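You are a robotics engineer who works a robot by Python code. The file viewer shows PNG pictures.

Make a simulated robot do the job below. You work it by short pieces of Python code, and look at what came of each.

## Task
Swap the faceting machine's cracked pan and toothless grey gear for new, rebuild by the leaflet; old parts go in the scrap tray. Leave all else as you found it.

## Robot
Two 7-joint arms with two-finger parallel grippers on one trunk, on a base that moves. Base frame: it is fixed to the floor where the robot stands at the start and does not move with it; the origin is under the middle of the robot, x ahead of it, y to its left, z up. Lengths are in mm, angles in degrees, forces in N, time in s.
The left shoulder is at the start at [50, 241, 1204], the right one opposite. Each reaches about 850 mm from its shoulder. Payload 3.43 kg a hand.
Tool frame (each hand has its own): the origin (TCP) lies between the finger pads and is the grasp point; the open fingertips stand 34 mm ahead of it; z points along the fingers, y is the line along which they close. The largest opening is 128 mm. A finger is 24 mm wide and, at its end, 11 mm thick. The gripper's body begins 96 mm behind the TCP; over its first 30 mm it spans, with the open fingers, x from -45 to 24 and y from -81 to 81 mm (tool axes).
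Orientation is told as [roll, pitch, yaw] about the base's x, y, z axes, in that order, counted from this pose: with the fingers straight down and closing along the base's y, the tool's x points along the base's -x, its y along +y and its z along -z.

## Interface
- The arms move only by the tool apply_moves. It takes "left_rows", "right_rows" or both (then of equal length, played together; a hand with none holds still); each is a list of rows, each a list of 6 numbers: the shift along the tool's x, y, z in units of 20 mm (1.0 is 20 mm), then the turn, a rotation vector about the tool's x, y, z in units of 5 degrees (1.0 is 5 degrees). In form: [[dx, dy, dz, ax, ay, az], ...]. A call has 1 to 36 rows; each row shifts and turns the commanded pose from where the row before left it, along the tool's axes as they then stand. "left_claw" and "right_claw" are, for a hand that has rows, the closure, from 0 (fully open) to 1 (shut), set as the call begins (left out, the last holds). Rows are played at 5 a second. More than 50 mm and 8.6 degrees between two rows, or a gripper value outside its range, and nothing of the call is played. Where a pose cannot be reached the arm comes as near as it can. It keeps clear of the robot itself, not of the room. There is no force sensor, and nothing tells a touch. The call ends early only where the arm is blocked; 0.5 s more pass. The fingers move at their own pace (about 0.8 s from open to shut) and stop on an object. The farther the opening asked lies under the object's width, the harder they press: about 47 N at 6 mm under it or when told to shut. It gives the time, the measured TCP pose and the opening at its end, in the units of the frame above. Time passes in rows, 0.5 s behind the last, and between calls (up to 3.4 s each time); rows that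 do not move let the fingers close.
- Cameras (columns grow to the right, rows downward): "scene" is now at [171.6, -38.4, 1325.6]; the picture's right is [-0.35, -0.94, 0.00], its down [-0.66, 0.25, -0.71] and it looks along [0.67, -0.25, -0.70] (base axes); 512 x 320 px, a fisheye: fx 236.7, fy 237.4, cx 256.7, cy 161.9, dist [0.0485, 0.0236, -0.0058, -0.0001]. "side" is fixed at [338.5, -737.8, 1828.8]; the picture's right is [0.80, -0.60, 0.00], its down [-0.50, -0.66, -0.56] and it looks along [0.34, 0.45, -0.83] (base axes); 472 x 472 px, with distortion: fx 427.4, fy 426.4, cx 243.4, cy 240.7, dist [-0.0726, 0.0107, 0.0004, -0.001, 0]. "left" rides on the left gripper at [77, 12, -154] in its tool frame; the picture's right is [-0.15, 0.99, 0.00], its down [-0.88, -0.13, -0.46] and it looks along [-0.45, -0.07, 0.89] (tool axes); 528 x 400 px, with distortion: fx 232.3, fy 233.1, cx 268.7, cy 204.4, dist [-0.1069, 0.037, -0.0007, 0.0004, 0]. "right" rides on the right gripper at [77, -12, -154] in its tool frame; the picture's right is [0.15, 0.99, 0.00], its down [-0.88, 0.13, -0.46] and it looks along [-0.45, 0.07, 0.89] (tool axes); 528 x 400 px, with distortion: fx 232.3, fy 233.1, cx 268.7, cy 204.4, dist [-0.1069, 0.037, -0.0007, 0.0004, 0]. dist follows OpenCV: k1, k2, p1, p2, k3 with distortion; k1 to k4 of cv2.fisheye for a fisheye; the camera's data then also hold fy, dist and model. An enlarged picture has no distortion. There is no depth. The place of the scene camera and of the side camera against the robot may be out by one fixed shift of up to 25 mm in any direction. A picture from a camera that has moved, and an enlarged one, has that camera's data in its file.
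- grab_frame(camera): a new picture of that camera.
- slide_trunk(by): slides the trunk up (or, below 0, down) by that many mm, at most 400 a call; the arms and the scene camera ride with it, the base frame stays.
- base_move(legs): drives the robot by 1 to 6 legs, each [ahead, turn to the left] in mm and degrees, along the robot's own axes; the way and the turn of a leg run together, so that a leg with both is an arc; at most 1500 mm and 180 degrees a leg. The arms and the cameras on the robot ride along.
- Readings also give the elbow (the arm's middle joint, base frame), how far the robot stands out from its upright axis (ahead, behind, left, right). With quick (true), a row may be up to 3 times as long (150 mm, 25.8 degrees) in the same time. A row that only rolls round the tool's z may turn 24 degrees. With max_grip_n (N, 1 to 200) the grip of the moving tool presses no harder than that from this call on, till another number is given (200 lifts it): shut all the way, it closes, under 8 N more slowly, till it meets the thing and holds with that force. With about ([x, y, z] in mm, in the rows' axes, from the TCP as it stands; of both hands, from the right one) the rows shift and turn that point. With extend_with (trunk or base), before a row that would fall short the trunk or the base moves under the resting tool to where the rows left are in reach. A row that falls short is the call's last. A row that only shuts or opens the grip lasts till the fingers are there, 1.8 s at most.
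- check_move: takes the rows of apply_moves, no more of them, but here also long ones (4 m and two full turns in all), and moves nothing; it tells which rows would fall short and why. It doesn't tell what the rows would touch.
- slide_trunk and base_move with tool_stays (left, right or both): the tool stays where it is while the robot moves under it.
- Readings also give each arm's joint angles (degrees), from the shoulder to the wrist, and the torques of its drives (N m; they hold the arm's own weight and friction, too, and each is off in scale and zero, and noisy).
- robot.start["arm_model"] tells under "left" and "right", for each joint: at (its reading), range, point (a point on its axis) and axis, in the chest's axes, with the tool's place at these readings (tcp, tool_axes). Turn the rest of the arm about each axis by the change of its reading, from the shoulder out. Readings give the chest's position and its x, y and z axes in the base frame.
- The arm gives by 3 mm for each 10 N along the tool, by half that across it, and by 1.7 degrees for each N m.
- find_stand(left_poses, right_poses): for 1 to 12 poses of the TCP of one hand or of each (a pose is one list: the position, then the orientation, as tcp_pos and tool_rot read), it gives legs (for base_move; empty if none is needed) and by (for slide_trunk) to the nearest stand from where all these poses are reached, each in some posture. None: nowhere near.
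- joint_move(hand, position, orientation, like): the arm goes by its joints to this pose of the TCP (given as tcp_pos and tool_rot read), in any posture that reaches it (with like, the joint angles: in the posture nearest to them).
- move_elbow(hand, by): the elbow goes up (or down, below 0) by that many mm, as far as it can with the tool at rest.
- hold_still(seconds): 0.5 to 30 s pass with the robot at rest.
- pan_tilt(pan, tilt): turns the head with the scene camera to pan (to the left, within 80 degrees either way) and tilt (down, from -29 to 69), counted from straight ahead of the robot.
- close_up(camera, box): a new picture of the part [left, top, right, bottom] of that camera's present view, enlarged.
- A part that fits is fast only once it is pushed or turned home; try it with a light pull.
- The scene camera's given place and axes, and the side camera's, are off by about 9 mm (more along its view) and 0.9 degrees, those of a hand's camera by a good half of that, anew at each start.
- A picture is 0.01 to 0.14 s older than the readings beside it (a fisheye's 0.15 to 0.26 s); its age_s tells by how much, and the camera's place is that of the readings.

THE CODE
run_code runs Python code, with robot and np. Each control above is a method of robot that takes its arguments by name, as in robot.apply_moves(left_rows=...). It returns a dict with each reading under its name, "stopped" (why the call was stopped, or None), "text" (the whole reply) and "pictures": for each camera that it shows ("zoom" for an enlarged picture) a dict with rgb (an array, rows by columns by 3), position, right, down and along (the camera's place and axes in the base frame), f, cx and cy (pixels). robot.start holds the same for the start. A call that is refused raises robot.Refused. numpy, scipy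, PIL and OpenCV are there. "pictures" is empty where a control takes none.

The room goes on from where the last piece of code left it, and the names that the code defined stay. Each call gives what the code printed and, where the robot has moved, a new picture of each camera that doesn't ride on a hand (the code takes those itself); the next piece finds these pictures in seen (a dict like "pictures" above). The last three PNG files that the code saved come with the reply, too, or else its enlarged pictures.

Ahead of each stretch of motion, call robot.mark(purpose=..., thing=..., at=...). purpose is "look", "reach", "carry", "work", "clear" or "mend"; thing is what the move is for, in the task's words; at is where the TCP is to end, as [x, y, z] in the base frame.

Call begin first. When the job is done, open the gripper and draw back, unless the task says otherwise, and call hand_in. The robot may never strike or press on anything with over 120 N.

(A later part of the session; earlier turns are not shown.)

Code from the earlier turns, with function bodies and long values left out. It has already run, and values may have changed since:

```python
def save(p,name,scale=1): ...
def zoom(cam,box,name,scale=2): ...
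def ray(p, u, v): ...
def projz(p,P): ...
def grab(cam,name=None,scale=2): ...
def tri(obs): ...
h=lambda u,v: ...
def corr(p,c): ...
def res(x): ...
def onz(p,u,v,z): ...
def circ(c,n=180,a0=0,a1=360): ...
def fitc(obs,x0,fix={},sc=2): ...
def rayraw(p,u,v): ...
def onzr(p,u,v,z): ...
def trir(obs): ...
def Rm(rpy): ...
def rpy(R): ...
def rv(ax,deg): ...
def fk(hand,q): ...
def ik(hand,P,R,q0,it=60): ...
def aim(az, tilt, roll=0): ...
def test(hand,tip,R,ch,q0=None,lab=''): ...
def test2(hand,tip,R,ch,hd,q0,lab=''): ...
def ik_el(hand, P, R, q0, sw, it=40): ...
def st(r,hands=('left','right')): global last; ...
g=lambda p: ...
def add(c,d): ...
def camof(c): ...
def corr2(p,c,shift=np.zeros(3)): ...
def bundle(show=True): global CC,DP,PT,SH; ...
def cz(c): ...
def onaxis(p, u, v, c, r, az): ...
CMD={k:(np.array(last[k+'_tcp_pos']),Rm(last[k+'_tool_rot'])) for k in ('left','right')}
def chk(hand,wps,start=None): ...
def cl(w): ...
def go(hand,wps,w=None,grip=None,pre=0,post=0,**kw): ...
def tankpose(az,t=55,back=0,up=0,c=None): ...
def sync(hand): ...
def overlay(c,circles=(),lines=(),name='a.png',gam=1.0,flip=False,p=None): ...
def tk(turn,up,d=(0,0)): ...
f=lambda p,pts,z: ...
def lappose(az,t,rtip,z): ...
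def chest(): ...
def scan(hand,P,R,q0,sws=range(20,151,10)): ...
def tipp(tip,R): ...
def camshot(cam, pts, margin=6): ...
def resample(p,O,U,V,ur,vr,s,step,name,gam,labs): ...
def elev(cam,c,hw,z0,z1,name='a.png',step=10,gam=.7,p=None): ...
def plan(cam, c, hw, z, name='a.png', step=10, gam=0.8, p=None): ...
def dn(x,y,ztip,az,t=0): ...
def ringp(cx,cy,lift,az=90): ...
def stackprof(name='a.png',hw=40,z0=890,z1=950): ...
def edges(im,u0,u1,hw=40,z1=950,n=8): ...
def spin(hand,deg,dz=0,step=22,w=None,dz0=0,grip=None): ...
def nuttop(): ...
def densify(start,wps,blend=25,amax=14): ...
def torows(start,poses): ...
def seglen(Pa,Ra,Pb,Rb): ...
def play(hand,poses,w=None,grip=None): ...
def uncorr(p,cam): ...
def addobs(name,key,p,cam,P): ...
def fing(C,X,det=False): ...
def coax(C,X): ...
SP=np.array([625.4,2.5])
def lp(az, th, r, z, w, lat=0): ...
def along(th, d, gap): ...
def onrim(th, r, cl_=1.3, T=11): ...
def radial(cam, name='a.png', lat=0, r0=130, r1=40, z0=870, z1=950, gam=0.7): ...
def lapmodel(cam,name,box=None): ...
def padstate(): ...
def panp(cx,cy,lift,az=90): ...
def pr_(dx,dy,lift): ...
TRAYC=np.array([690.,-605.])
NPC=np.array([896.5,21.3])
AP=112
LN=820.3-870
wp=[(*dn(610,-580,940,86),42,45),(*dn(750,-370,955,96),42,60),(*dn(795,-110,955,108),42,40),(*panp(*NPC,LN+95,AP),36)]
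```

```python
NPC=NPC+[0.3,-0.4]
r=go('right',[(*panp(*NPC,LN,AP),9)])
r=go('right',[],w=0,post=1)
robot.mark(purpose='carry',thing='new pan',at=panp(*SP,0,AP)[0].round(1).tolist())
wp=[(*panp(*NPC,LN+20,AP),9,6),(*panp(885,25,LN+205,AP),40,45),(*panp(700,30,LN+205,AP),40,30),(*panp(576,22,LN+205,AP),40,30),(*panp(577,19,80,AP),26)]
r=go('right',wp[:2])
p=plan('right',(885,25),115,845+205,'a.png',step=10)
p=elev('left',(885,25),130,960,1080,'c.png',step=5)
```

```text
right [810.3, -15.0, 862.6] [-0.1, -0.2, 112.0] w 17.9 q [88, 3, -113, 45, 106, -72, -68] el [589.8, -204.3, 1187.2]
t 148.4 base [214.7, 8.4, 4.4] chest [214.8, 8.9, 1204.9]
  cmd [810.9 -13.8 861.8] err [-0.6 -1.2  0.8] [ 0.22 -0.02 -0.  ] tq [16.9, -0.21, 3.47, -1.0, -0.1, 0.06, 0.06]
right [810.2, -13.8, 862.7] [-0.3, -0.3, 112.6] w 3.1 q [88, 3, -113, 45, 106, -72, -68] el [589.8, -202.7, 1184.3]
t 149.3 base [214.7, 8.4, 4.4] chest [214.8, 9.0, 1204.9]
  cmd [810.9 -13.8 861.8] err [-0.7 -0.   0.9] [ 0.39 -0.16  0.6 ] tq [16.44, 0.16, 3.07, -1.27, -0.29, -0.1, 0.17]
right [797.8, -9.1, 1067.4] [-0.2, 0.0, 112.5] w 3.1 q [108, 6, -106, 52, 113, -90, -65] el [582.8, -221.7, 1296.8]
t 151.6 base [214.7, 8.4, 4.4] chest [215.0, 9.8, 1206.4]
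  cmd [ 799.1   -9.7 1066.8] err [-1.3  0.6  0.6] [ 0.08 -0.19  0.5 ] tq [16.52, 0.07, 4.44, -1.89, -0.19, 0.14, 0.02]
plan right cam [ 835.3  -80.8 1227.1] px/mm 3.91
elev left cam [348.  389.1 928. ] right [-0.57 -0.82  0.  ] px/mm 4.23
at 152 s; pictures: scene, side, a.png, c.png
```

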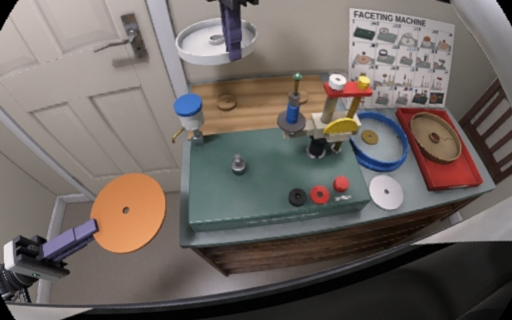

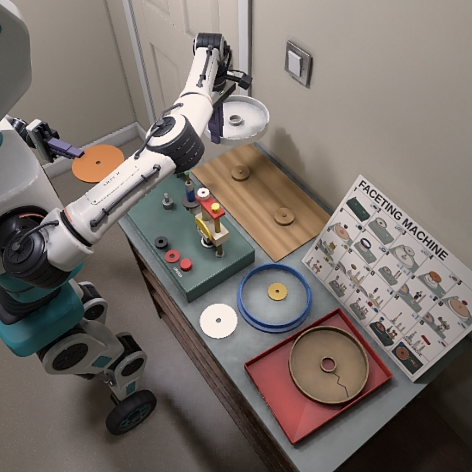

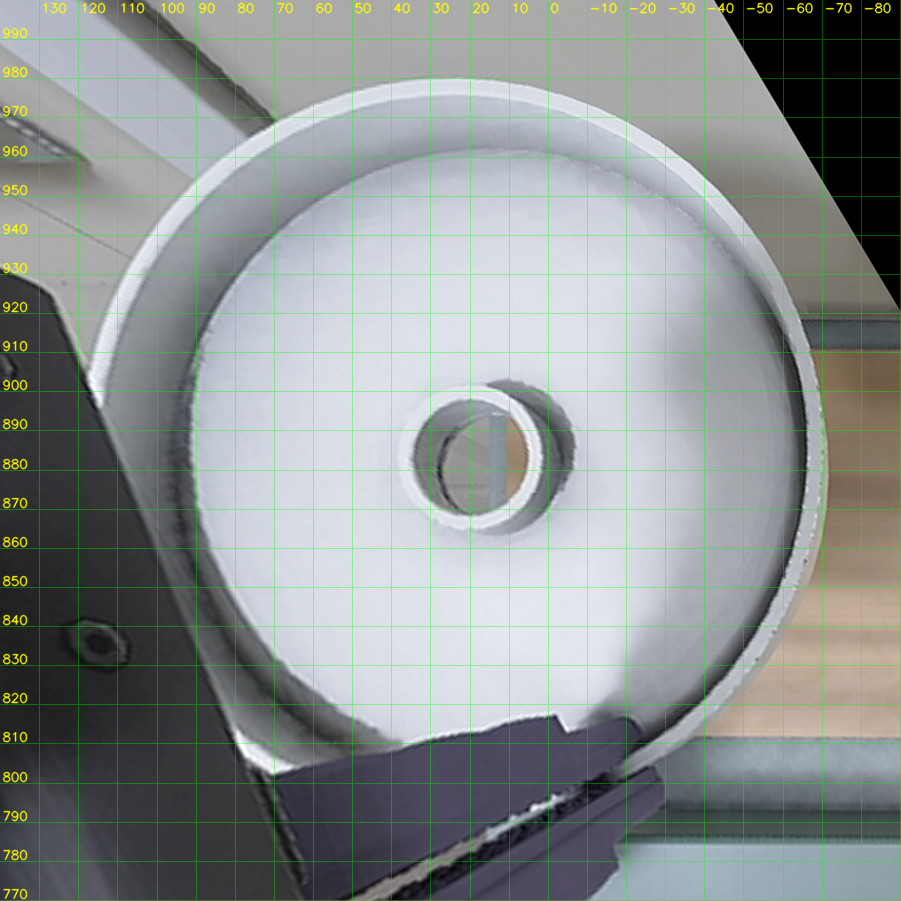

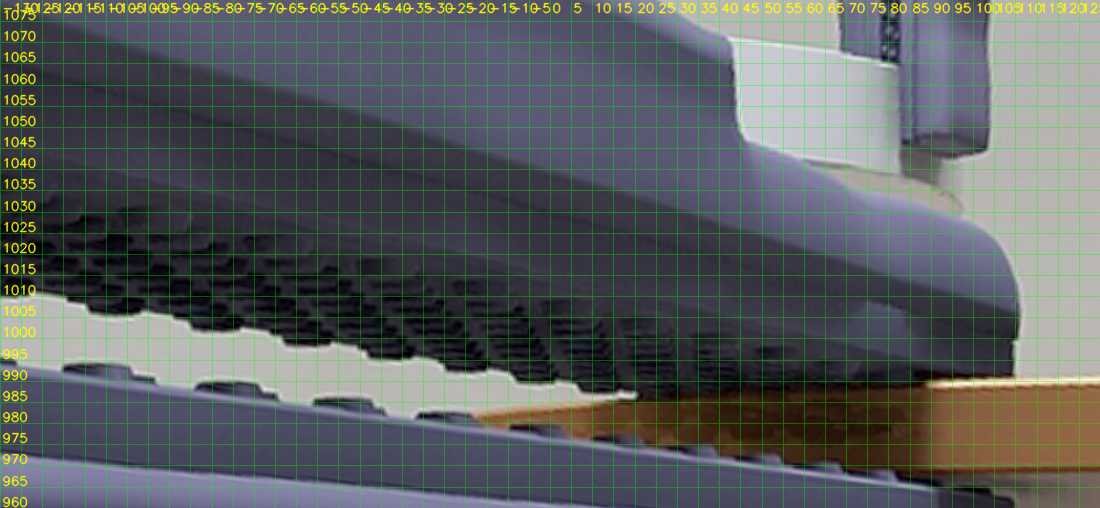

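```python
r=go('right',wp[2:4]+[(*panp(578,18,80,AP),30,14),(*panp(597,12,62,AP),14)])
pp=plan('right',(605,8),115,894.3+62+1,'a.png',step=10)
p=elev('left',SP,135,880,1000,'b.png',step=10)
p=plan('scene',(605,8),125,894.3+62+1,'c.png',step=10)
```

```text
right [510.3, -25.7, 975.1] [-0.2, 0.0, 112.4] w 3.1 q [116, 20, -113, 128, 102, -65, -8] el [556.9, -297.0, 1331.5]
t 155.1 base [214.7, 8.4, 4.4] chest [215.0, 9.8, 1206.7]
  cmd [511.1 -22.7 973.5] err [-0.8 -3.   1.6] [ 0.08 -0.19  0.4 ] tq [10.73, -0.03, 4.76, -1.03, -0.29, 0.04, 0.03]
plan right cam [ 546.5  -97.6 1132.9] px/mm 3.91
elev left cam [348.  389.1 928.1] right [-0.82 -0.58  0.  ] px/mm 4.07
plan scene cam [ 362.2   -6.3 1302.2] px/mm 3.6
at 155 s; pictures: scene, side, a.png, b.png, c.png
```

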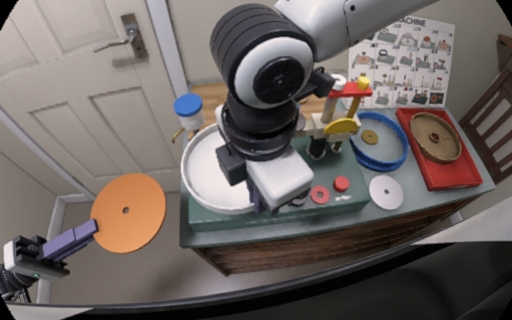

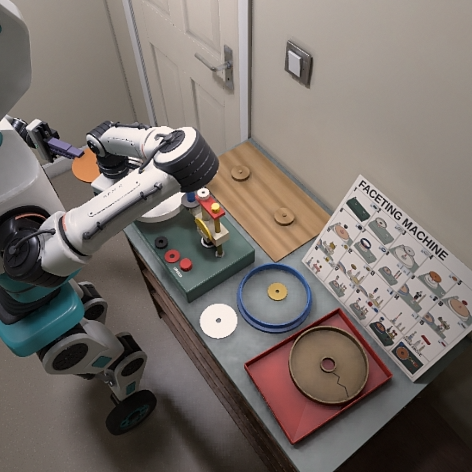

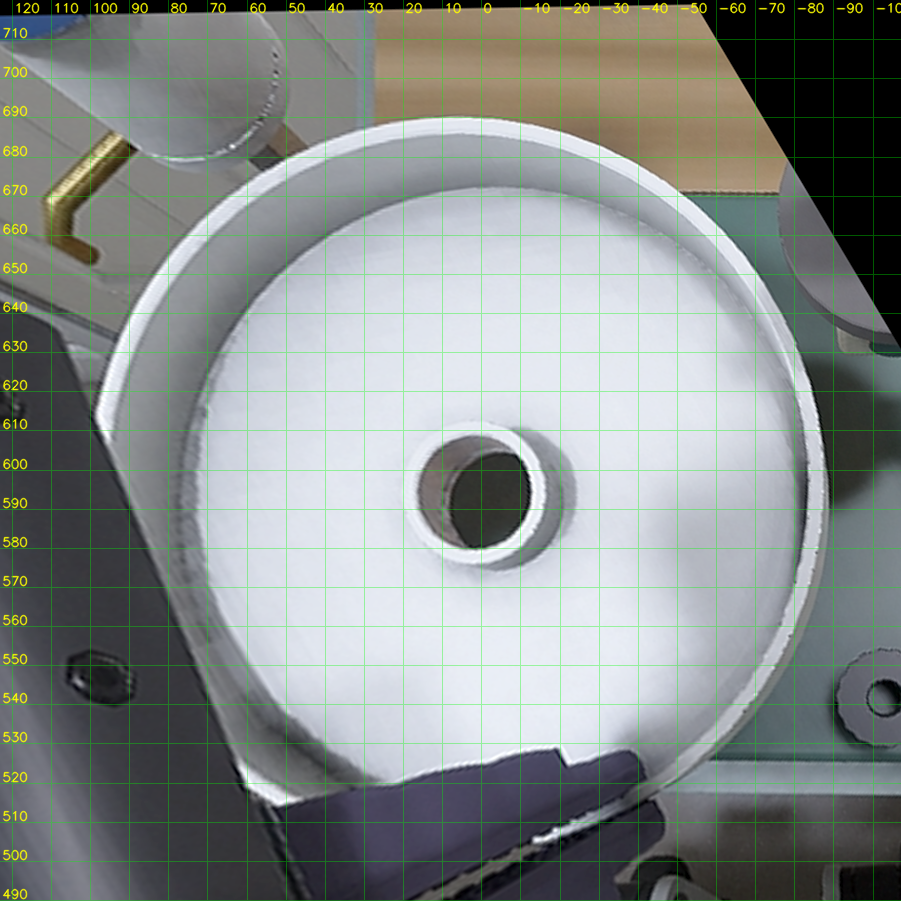

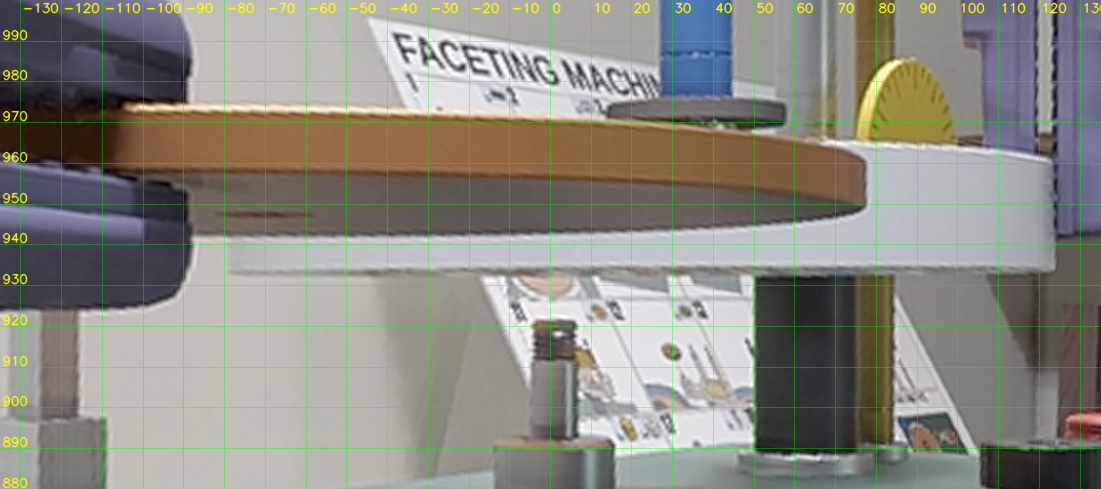

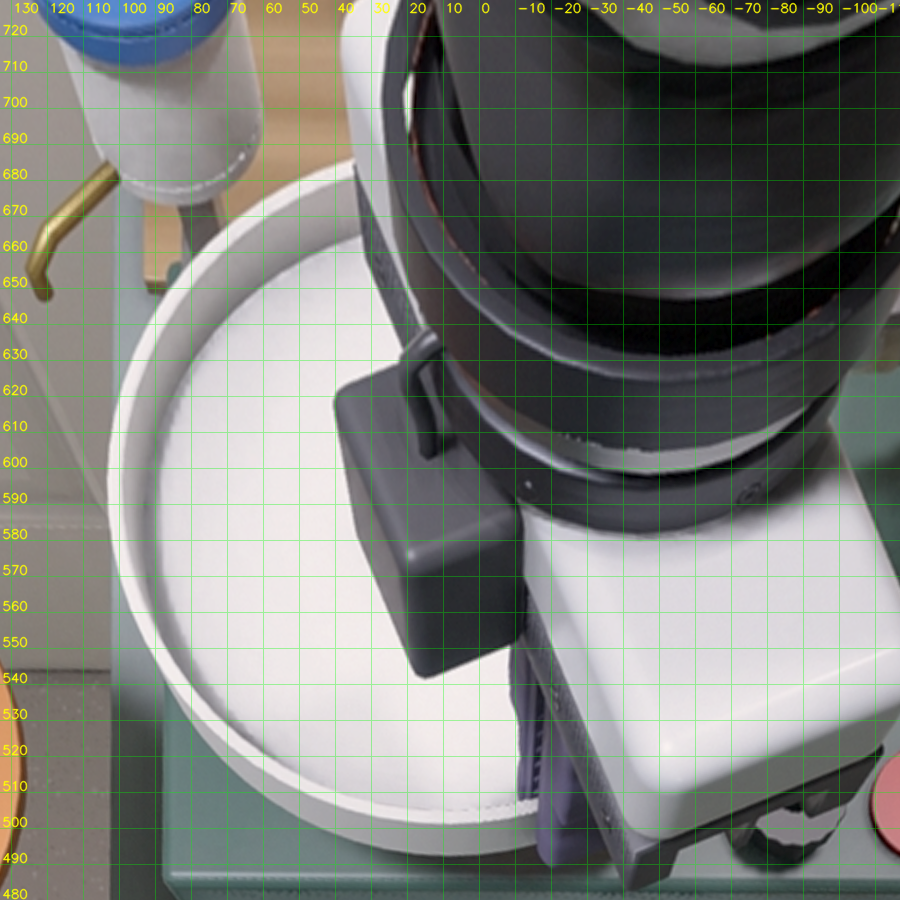

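```python
O=np.array([625.5,6.0])
def pn(dx,dy,lift): return panp(O[0]+dx,O[1]+dy,lift,AP)
r=go('right',[(*pn(-7,4,54.5),8,2),(*pn(-6,3.5,42),6,4),(*pn(0,0,30),6,3),(*pn(0,0,24),4)])
pp=plan('right',SP,35,894.3+24+1-8.3,'a.png',step=5)
plan('right',SP,35,892,'c.png',step=5,p=pp)
p=elev('left',SP,110,860,935,'b.png',step=5)
```

```text
right [538.5, -30.6, 935.9] [-0.2, 0.1, 112.4] w 3.1 q [111, 20, -118, 123, 97, -63, -12] el [567.9, -298.4, 1305.5]
t 157.4 base [214.7, 8.4, 4.4] chest [215.0, 9.8, 1206.7]
  cmd [539.6 -28.7 935.5] err [-1.1 -1.9  0.4] [-0.02 -0.22  0.4 ] tq [11.64, -0.3, 5.13, -0.6, -0.14, 0.08, 0.04]
plan right cam [ 574.5 -100.9 1094.5] px/mm 12.86
plan right cam [ 574.5 -100.9 1094.5] px/mm 12.86
elev left cam [348.  389.2 928.3] right [-0.82 -0.58  0.  ] px/mm 5.0
at 157 s; pictures: scene, side, a.png, c.png, b.png
```

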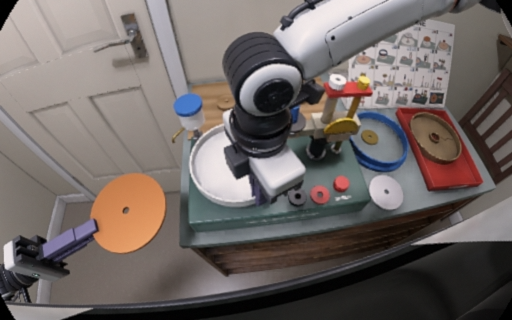

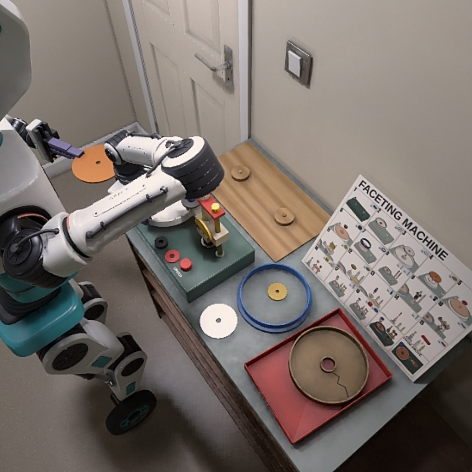

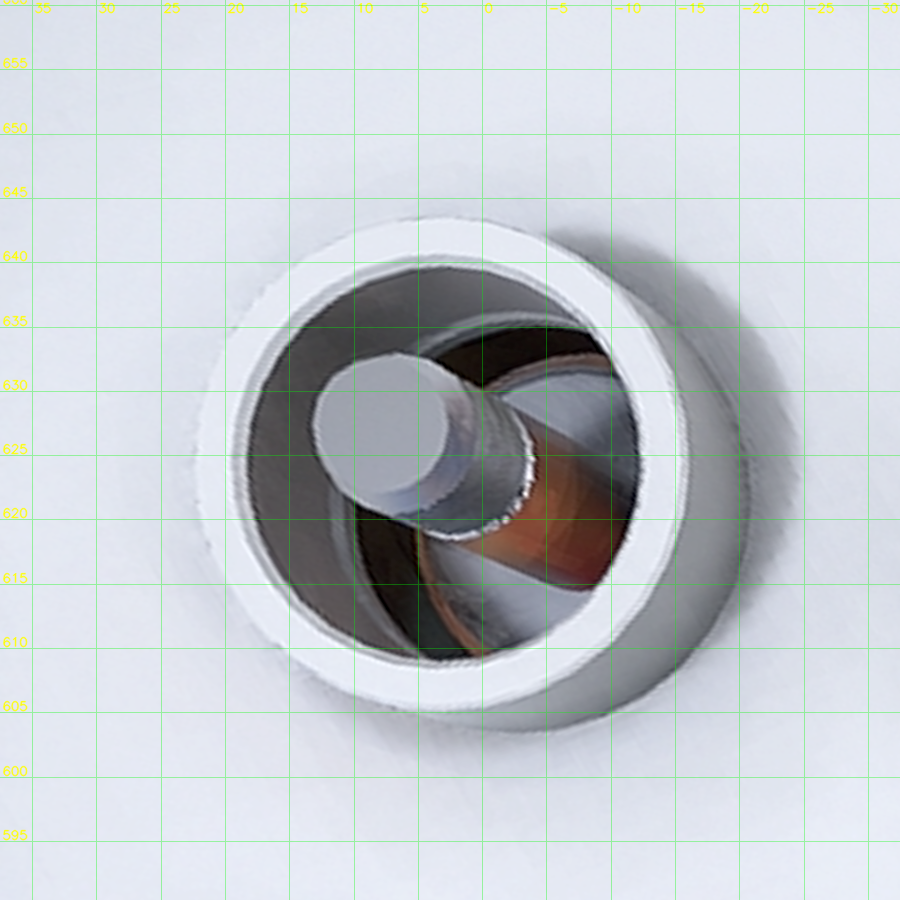

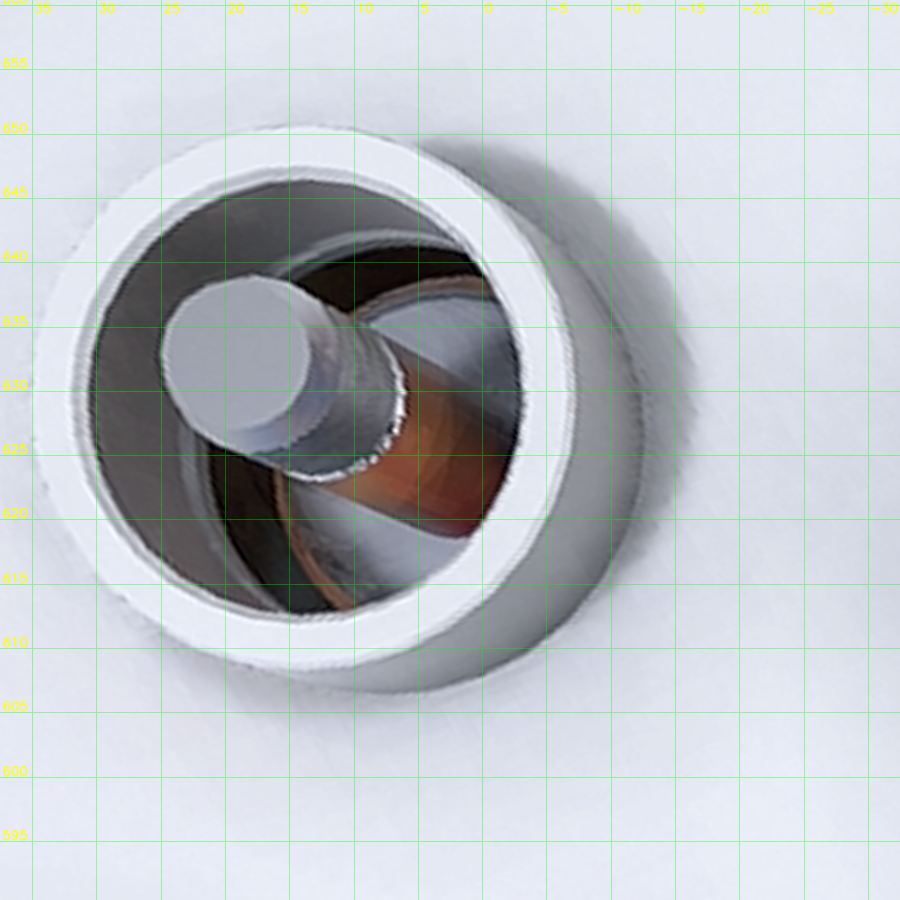

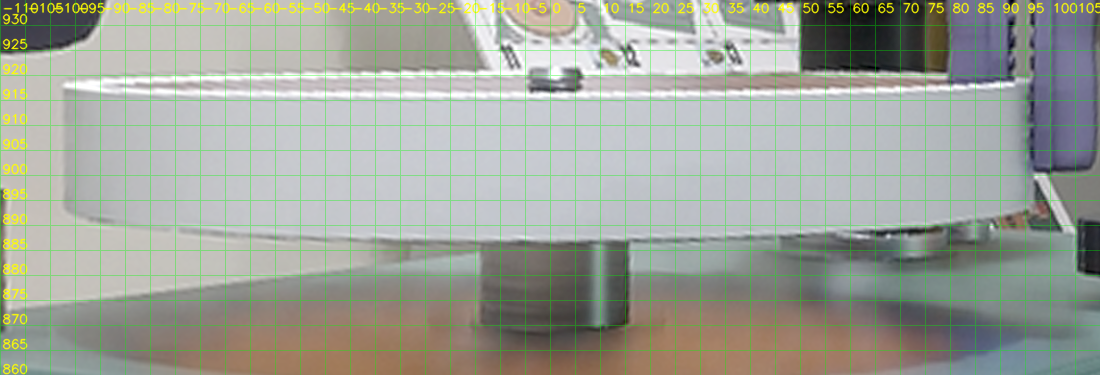

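```python
O=O+[-0.3,-1.4]
r=go('right',[(*pn(0,0,23),2,0),(*pn(0,0,15),3)])
p=elev('left',SP,110,860,935,'b.png',step=5)
if np.array(r['right_tcp_pos'])[2]-CMD['right'][0][2]<2.6:
    r=go('right',[(*pn(0,0,-1.2),5)])
    p=elev('left',SP,110,860,935,'c.png',step=5)
    pp=plan('right',SP,110,894.3,'a.png',step=10)
```

```text
right [540.1, -31.5, 927.7] [-0.2, 0.1, 112.4] w 3.1 q [111, 20, -119, 123, 96, -62, -11] el [571.5, -296.7, 1303.0]
t 158.5 base [214.7, 8.4, 4.4] chest [214.2, 9.3, 1205.8]
  cmd [539.3 -30.1 926.5] err [ 0.8 -1.4  1.2] [-0.02 -0.22  0.4 ] tq [11.22, -0.15, 4.94, -0.47, -0.3, 0.09, 0.06]
elev left cam [348.  389.2 928.1] right [-0.82 -0.58  0.  ] px/mm 5.0
right [538.7, -31.8, 911.6] [-0.3, -0.1, 112.5] w 3.1 q [109, 20, -120, 123, 92, -61, -10] el [574.7, -294.1, 1291.6]
t 159.6 base [214.7, 8.4, 4.4] chest [214.0, 9.2, 1205.9]
  cmd [539.3 -30.1 910.3] err [-0.6 -1.7  1.3] [ 0.21 -0.24  0.5 ] tq [10.82, -0.27, 5.11, -0.24, -0.03, -0.08, 0.0]
elev left cam [347.9 389.1 928.2] right [-0.82 -0.58  0.  ] px/mm 5.0
plan right cam [ 573.8 -104.3 1069.1] px/mm 4.09
at 160 s; pictures: scene, side, b.png, c.png, a.png
```

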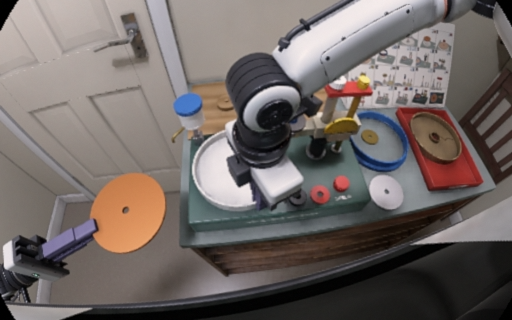

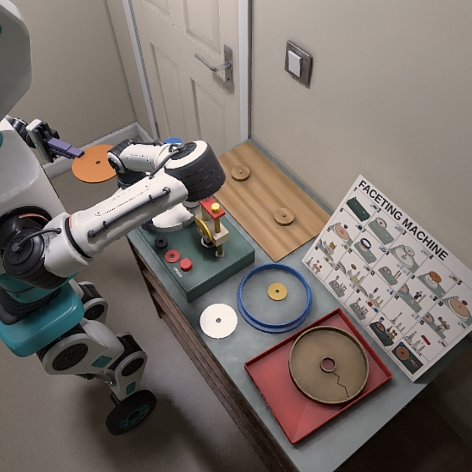

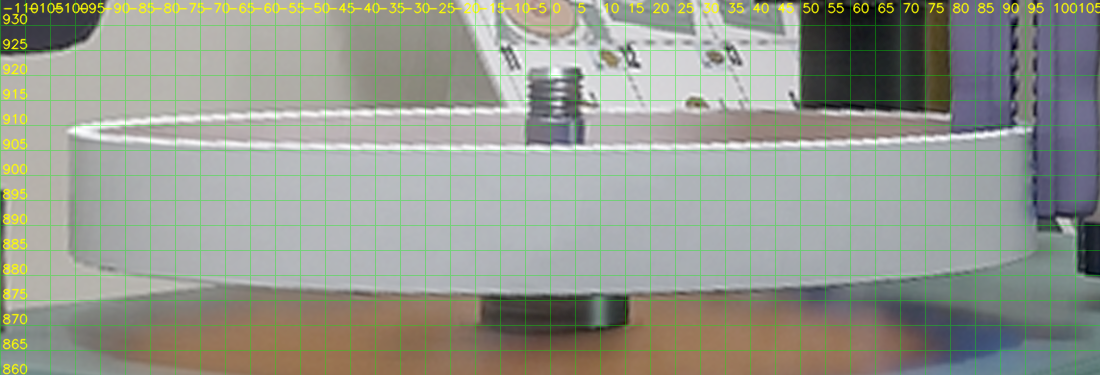

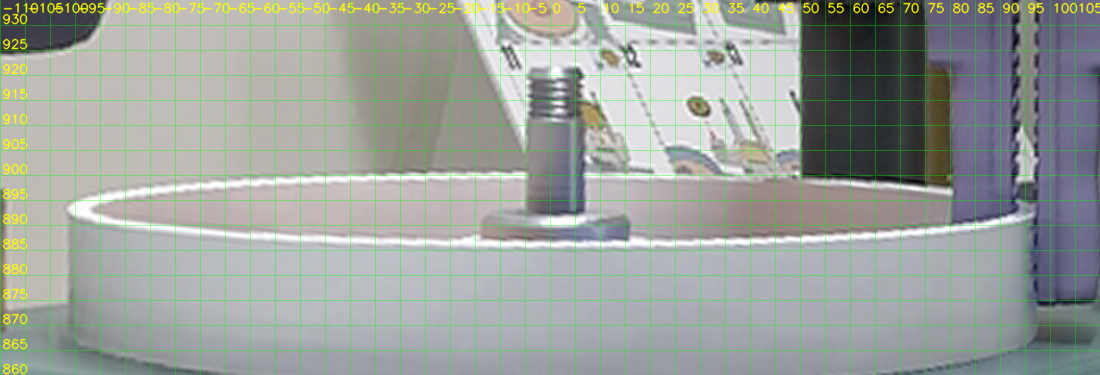

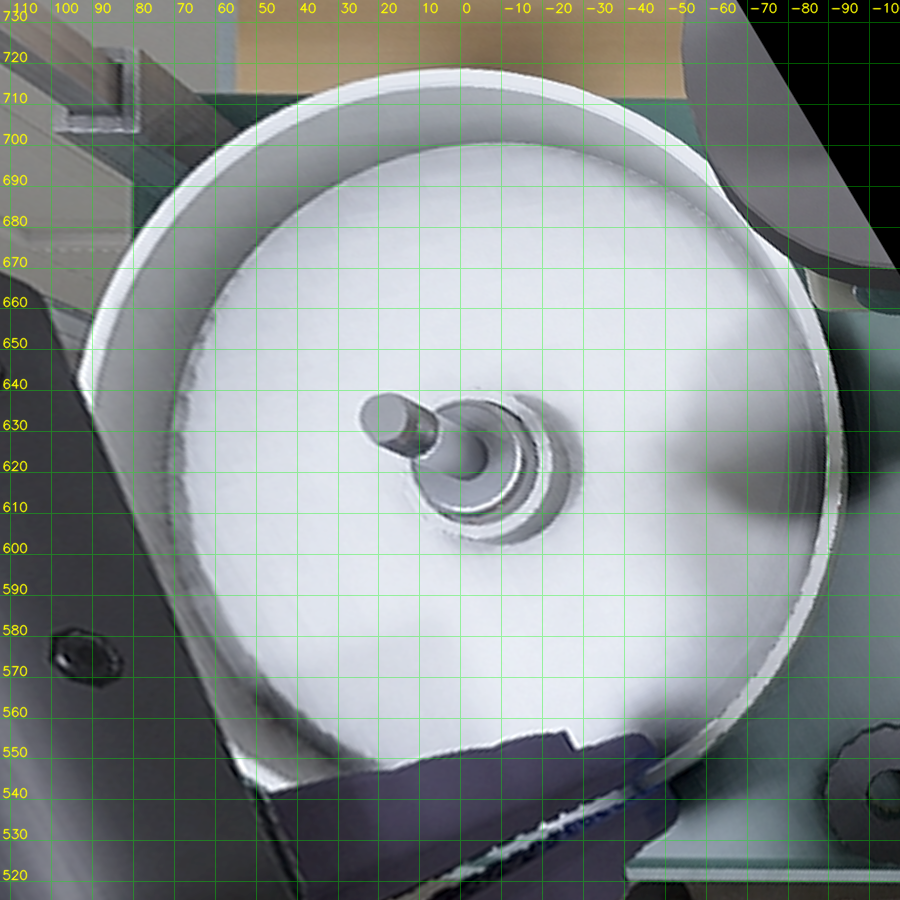

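```python
robot.mark(purpose='work',thing='new pan',at=pn(0,0,-3)[0].round(1).tolist())
r=go('right',[(*pn(0,0,-3.2),3)])
p=elev('left',SP,110,860,935,'c.png',step=5)
robot.mark(purpose='clear',thing='new pan',at=pn(0,0,40)[0].round(1).tolist())
r=go('right',[(*pn(0,0,30),16)],w=18,pre=2)
p=elev('left',SP,110,860,935,'b.png',step=5)
PP2=(550.3,-349.3)
robot.mark(purpose='reach',thing='platen',at=dn(*PP2,800.5,0)[0].round(1).tolist())
r=go('right',[(*dn(535,-60,935,100),42,25),(*dn(540,-210,935,55),42,40),(*dn(*PP2,900,12),42,35),(*dn(*PP2,850,0),42)],w=50)
r=go('right',[(*dn(*PP2,816,0),16)],w=108)
p=plan('right',PP2,70,808,'a.png',step=5)
```

```text
right [538.8, -31.9, 911.6] [-0.3, -0.1, 112.5] w 3.1 q [108, 20, -120, 123, 92, -61, -10] el [574.7, -294.1, 1291.6]
t 159.9 base [214.7, 8.4, 4.4] chest [213.7, 9.4, 1206.0]
  cmd [539.3 -30.1 908.3] err [-0.5 -1.8  3.3] [ 0.21 -0.24  0.5 ] tq [8.9, -0.44, 2.88, -0.29, -0.28, -0.11, 0.07]
elev left cam [347.7 389.3 928.2] right [-0.82 -0.58  0.  ] px/mm 5.0
right [538.3, -32.1, 940.9] [-0.3, -0.1, 112.5] w 18.3 q [112, 22, -117, 124, 97, -64, -12] el [564.1, -303.6, 1308.4]
t 162.1 base [214.7, 8.4, 4.4] chest [214.0, 9.2, 1205.8]
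  cmd [539.3 -30.1 941.5] err [-1.  -2.  -0.6] [ 0.21 -0.24  0.5 ] tq [10.63, -0.48, 4.27, -0.58, -0.02, -0.03, 0.01]
elev left cam [347.9 389.1 928.1] right [-0.82 -0.58  0.  ] px/mm 5.0
right [551.9, -351.5, 885.2] [0.1, 0.0, 0.6] w 50.1 q [109, 90, -128, 127, 79, -75, 43] el [327.7, -536.1, 1198.6]
t 166.1 base [214.7, 8.4, 4.4] chest [214.0, 9.3, 1205.5]
  cmd [ 550.3 -349.3  884. ] err [ 1.6 -2.2  1.2] [0.1 0.  0.6] tq [4.76, -3.04, 5.13, 1.6, -0.14, -0.07, 0.07]
right [551.5, -351.3, 849.0] [-0.1, -0.3, 0.5] w 107.3 q [104, 87, -130, 125, 75, -68, 44] el [342.9, -532.6, 1198.5]
t 167.3 base [214.7, 8.4, 4.4] chest [214.0, 9.3, 1205.5]
  cmd [ 550.3 -349.3  850. ] err [ 1.2 -2.  -1. ] [-0.1 -0.3  0.5] tq [5.83, -2.16, 4.75, 1.97, -0.07, -0.05, 0.05]
plan right cam [ 472.3 -357.7 1009. ] px/mm 6.43
at 167 s; pictures: scene, side, c.png, b.png, a.png
```

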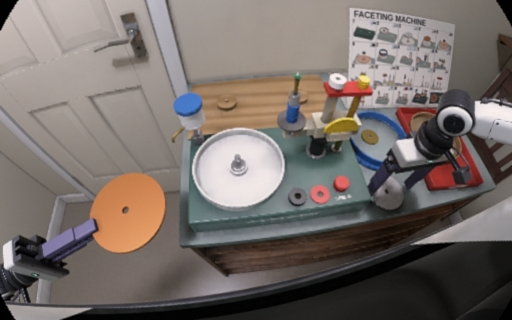

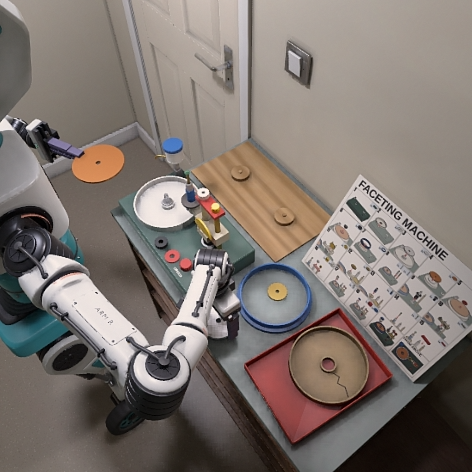

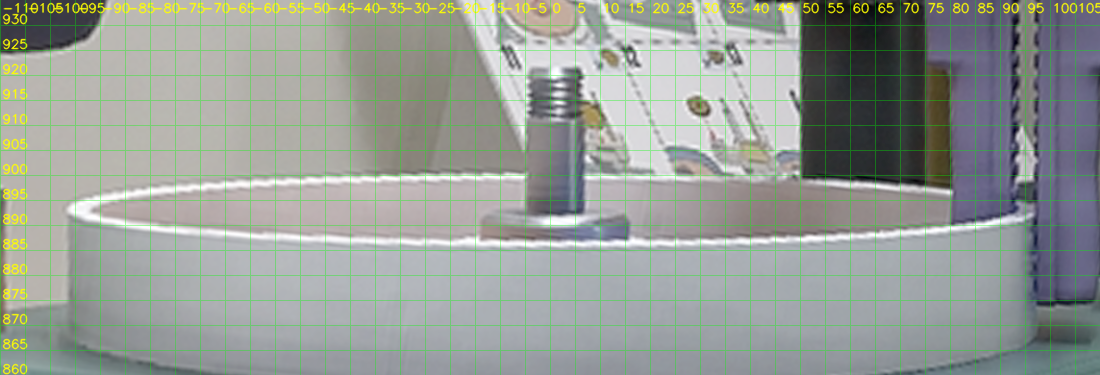

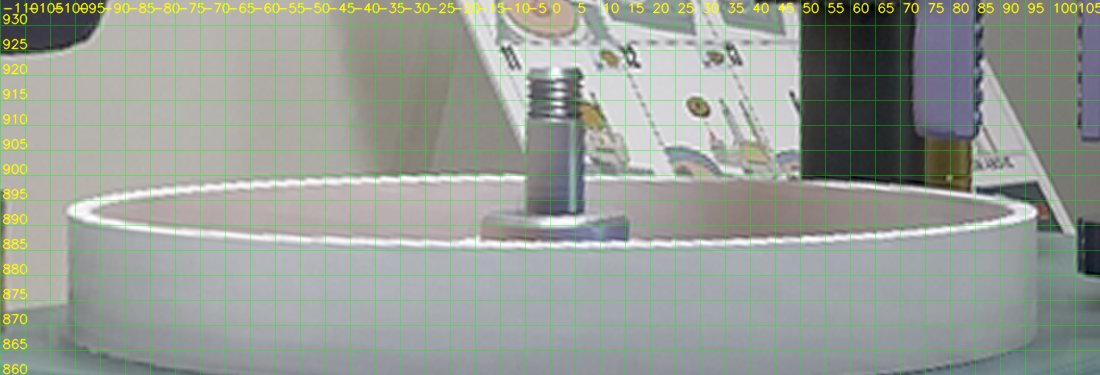

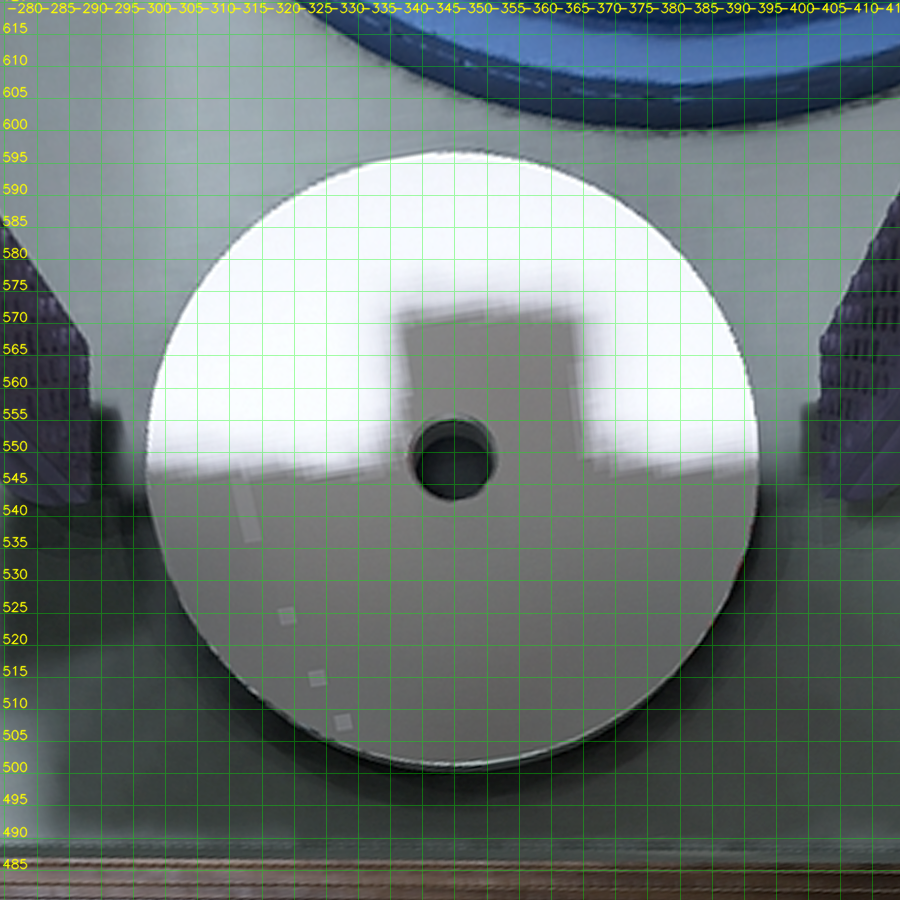

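```python
for cam in ('right','left'):
    g_=robot.grab_frame(camera=cam);p=g_['pictures'][cam];print([k for k in g_ if 'tcp' in k])
    P=np.array(last[cam+'_tcp_pos']);R=Rm(last[cam+'_tool_rot']);print(cam,(R.T@(p['position']-P)).round(2),(R.T@p['along']).round(4),(R.T@p['right']).round(4))
PP2=(547.8,-348.5)
r=go('right',[(*dn(*PP2,801.3,0),8)])
r=go('right',[],w=0,post=1)
p=plan('right',PP2,70,808,'a.png',step=5)
robot.mark(purpose='carry',thing='platen',at=dn(*SP,892,55)[0].round(1).tolist())
wp=[(*dn(*PP2,820,0),14,5),(*dn(548,-345,925,0),42,30),(*dn(546,-230,938,15),42,30),(*dn(555,-40,938,42),42,30),(*dn(625.6,3.6,936,55),30,6),(*dn(625.6,3.6,925.5,55),6)]
r=go('right',wp)
p=elev('left',SP,60,885,945,'b.png',step=5)
p=plan('right',SP,30,934,'c.png',step=5)
```

```text
[]
right [  75.59  -12.01 -155.68] [-0.4475  0.0692  0.8916] [ 0.1477  0.989  -0.0027]
[]
left [  77.41   10.27 -154.38] [-0.4519 -0.0669  0.8896] [-0.1484  0.9888 -0.0012]
right [549.9, -350.6, 835.1] [-0.1, -0.3, 0.6] w 107.3 q [102, 86, -131, 124, 73, -65, 46] el [348.8, -533.1, 1199.6]
t 168.3 base [214.7, 8.4, 4.4] chest [214.1, 9.3, 1205.5]
  cmd [ 547.8 -348.5  835.3] err [ 2.1 -2.1 -0.2] [-0.1 -0.3  0.6] tq [5.22, -2.24, 4.45, 1.63, -0.09, 0.06, 0.02]
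right [550.2, -350.6, 835.0] [-0.1, -0.2, 0.6] w 94.7 q [102, 85, -131, 124, 73, -65, 46] el [346.2, -531.0, 1203.3]
t 169.6 base [214.7, 8.4, 4.4] chest [214.0, 9.3, 1205.5]
  cmd [ 547.8 -348.5  835.3] err [ 2.4 -2.1 -0.3] [-0.1 -0.2  0.6] tq [5.56, -2.22, 4.63, 2.0, -0.19, 0.09, 0.09]
plan right cam [ 469.8 -355.3  993.3] px/mm 6.43
right [625.6, 2.3, 960.4] [-0.3, -0.2, 55.1] w 94.6 q [98, 20, -101, 103, 95, -80, 31] el [583.0, -292.7, 1243.3]
t 173.5 base [214.7, 8.4, 4.4] chest [214.9, 8.7, 1207.2]
  cmd [625.6   3.6 959.5] err [ 0.  -1.3  0.9] [-0.01 -0.36  0.1 ] tq [13.14, 0.18, 6.16, 0.0, -0.13, 0.04, 0.08]
elev left cam [348.  389.1 928.1] right [-0.82 -0.58  0.  ] px/mm 9.17
plan right cam [ 583.8  -66.8 1118.3] px/mm 15.0
at 174 s; pictures: scene, side, a.png, b.png, c.png
```

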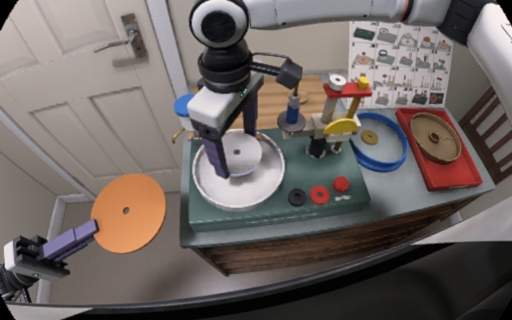

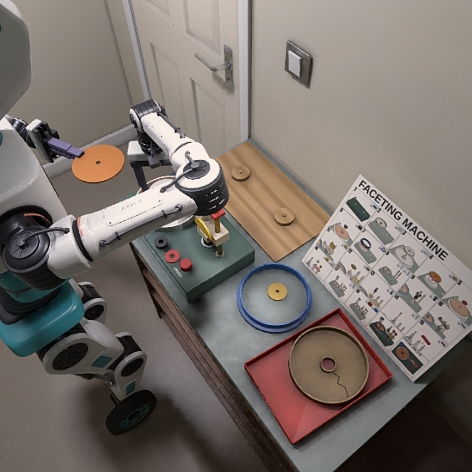

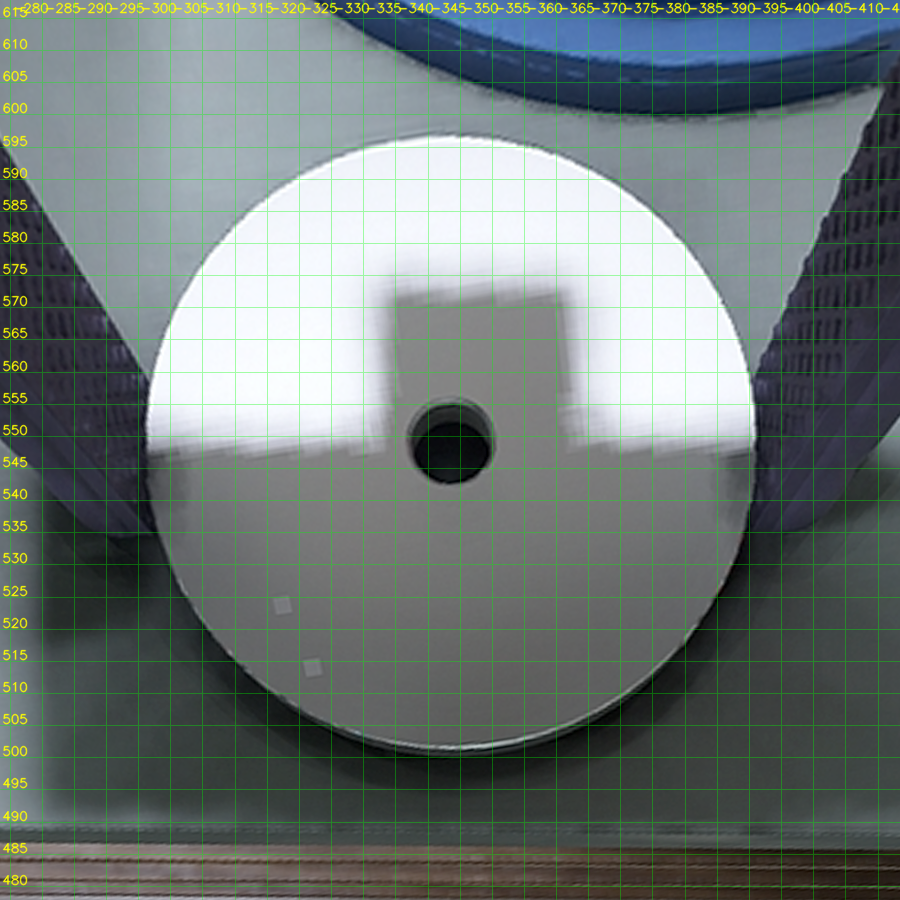

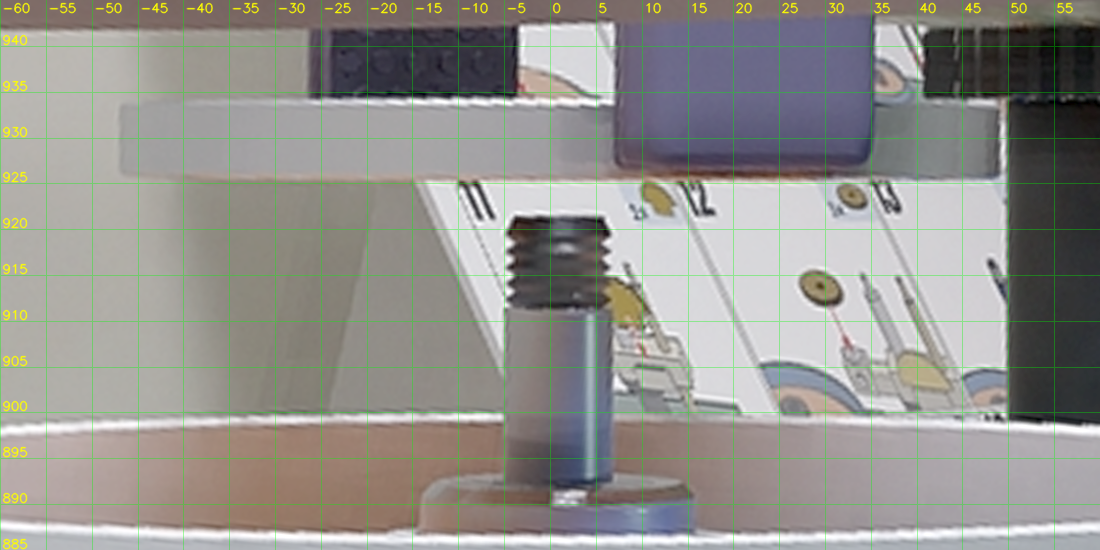

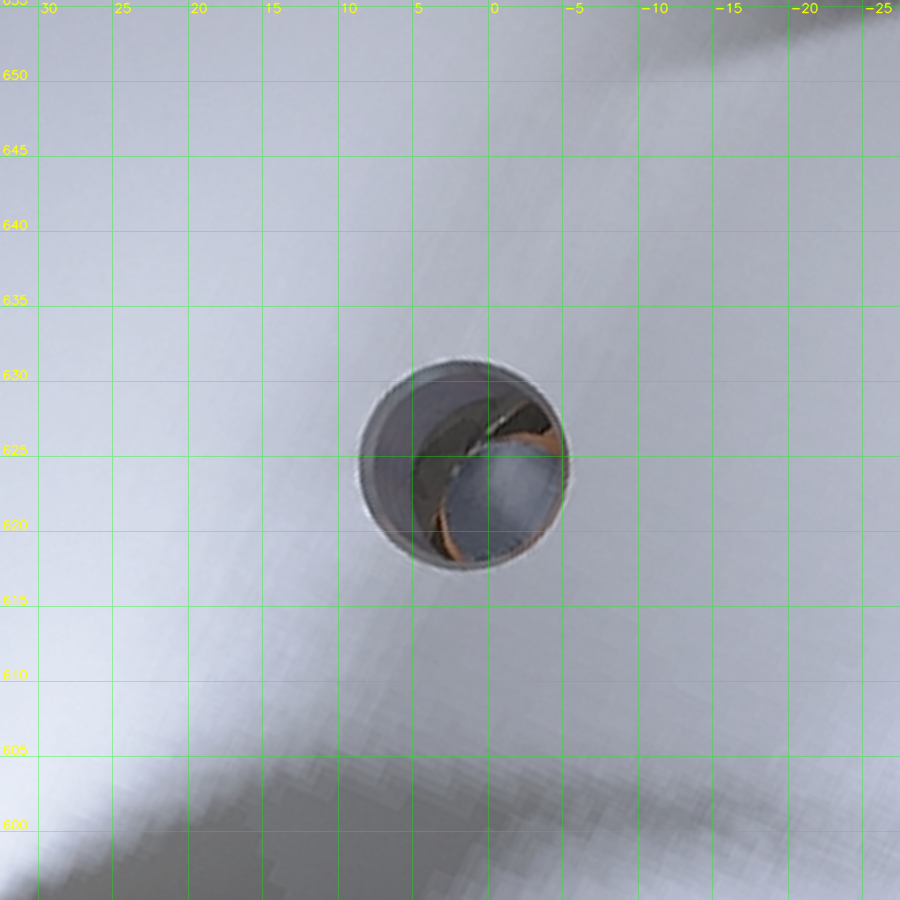

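```python
S1=np.array([625.1,4.7])
r=go('right',[(*dn(*S1,923.5,55),2,0),(*dn(*S1,915,55),3)])
p=elev('left',SP,60,885,945,'b.png',step=5)
if np.array(r['right_tcp_pos'])[2]-CMD['right'][0][2]<2.8:
    r=go('right',[(*dn(*S1,895,55),7,0),(*dn(*S1,890.3,55),3)])
    p=elev('left',SP,60,885,945,'c.png',step=5)
```

```text
right [623.7, 3.1, 950.2] [-0.3, -0.1, 55.2] w 94.6 q [97, 20, -102, 103, 94, -80, 32] el [586.5, -289.9, 1236.8]
t 174.8 base [214.7, 8.4, 4.4] chest [214.9, 8.7, 1207.2]
  cmd [625.1   4.7 949. ] err [-1.4 -1.6  1.2] [-0.09 -0.3   0.2 ] tq [13.09, 0.0, 6.2, 0.07, -0.07, 0.07, 0.11]
elev left cam [348.  389.1 928.1] right [-0.82 -0.58  0.  ] px/mm 9.17
right [625.1, 3.0, 927.4] [-0.3, -0.1, 55.3] w 94.6 q [94, 19, -103, 102, 91, -78, 32] el [585.4, -288.8, 1225.3]
t 176.0 base [214.7, 8.4, 4.4] chest [214.4, 8.7, 1207.3]
  cmd [625.1   4.7 924.3] err [ 0.  -1.7  3.1] [-0.09 -0.3   0.3 ] tq [11.47, -0.46, 5.42, -0.03, -0.33, 0.23, -0.03]
elev left cam [347.7 389.1 928.2] right [-0.81 -0.58  0.  ] px/mm 9.17
at 176 s; pictures: scene, side, b.png, c.png
```

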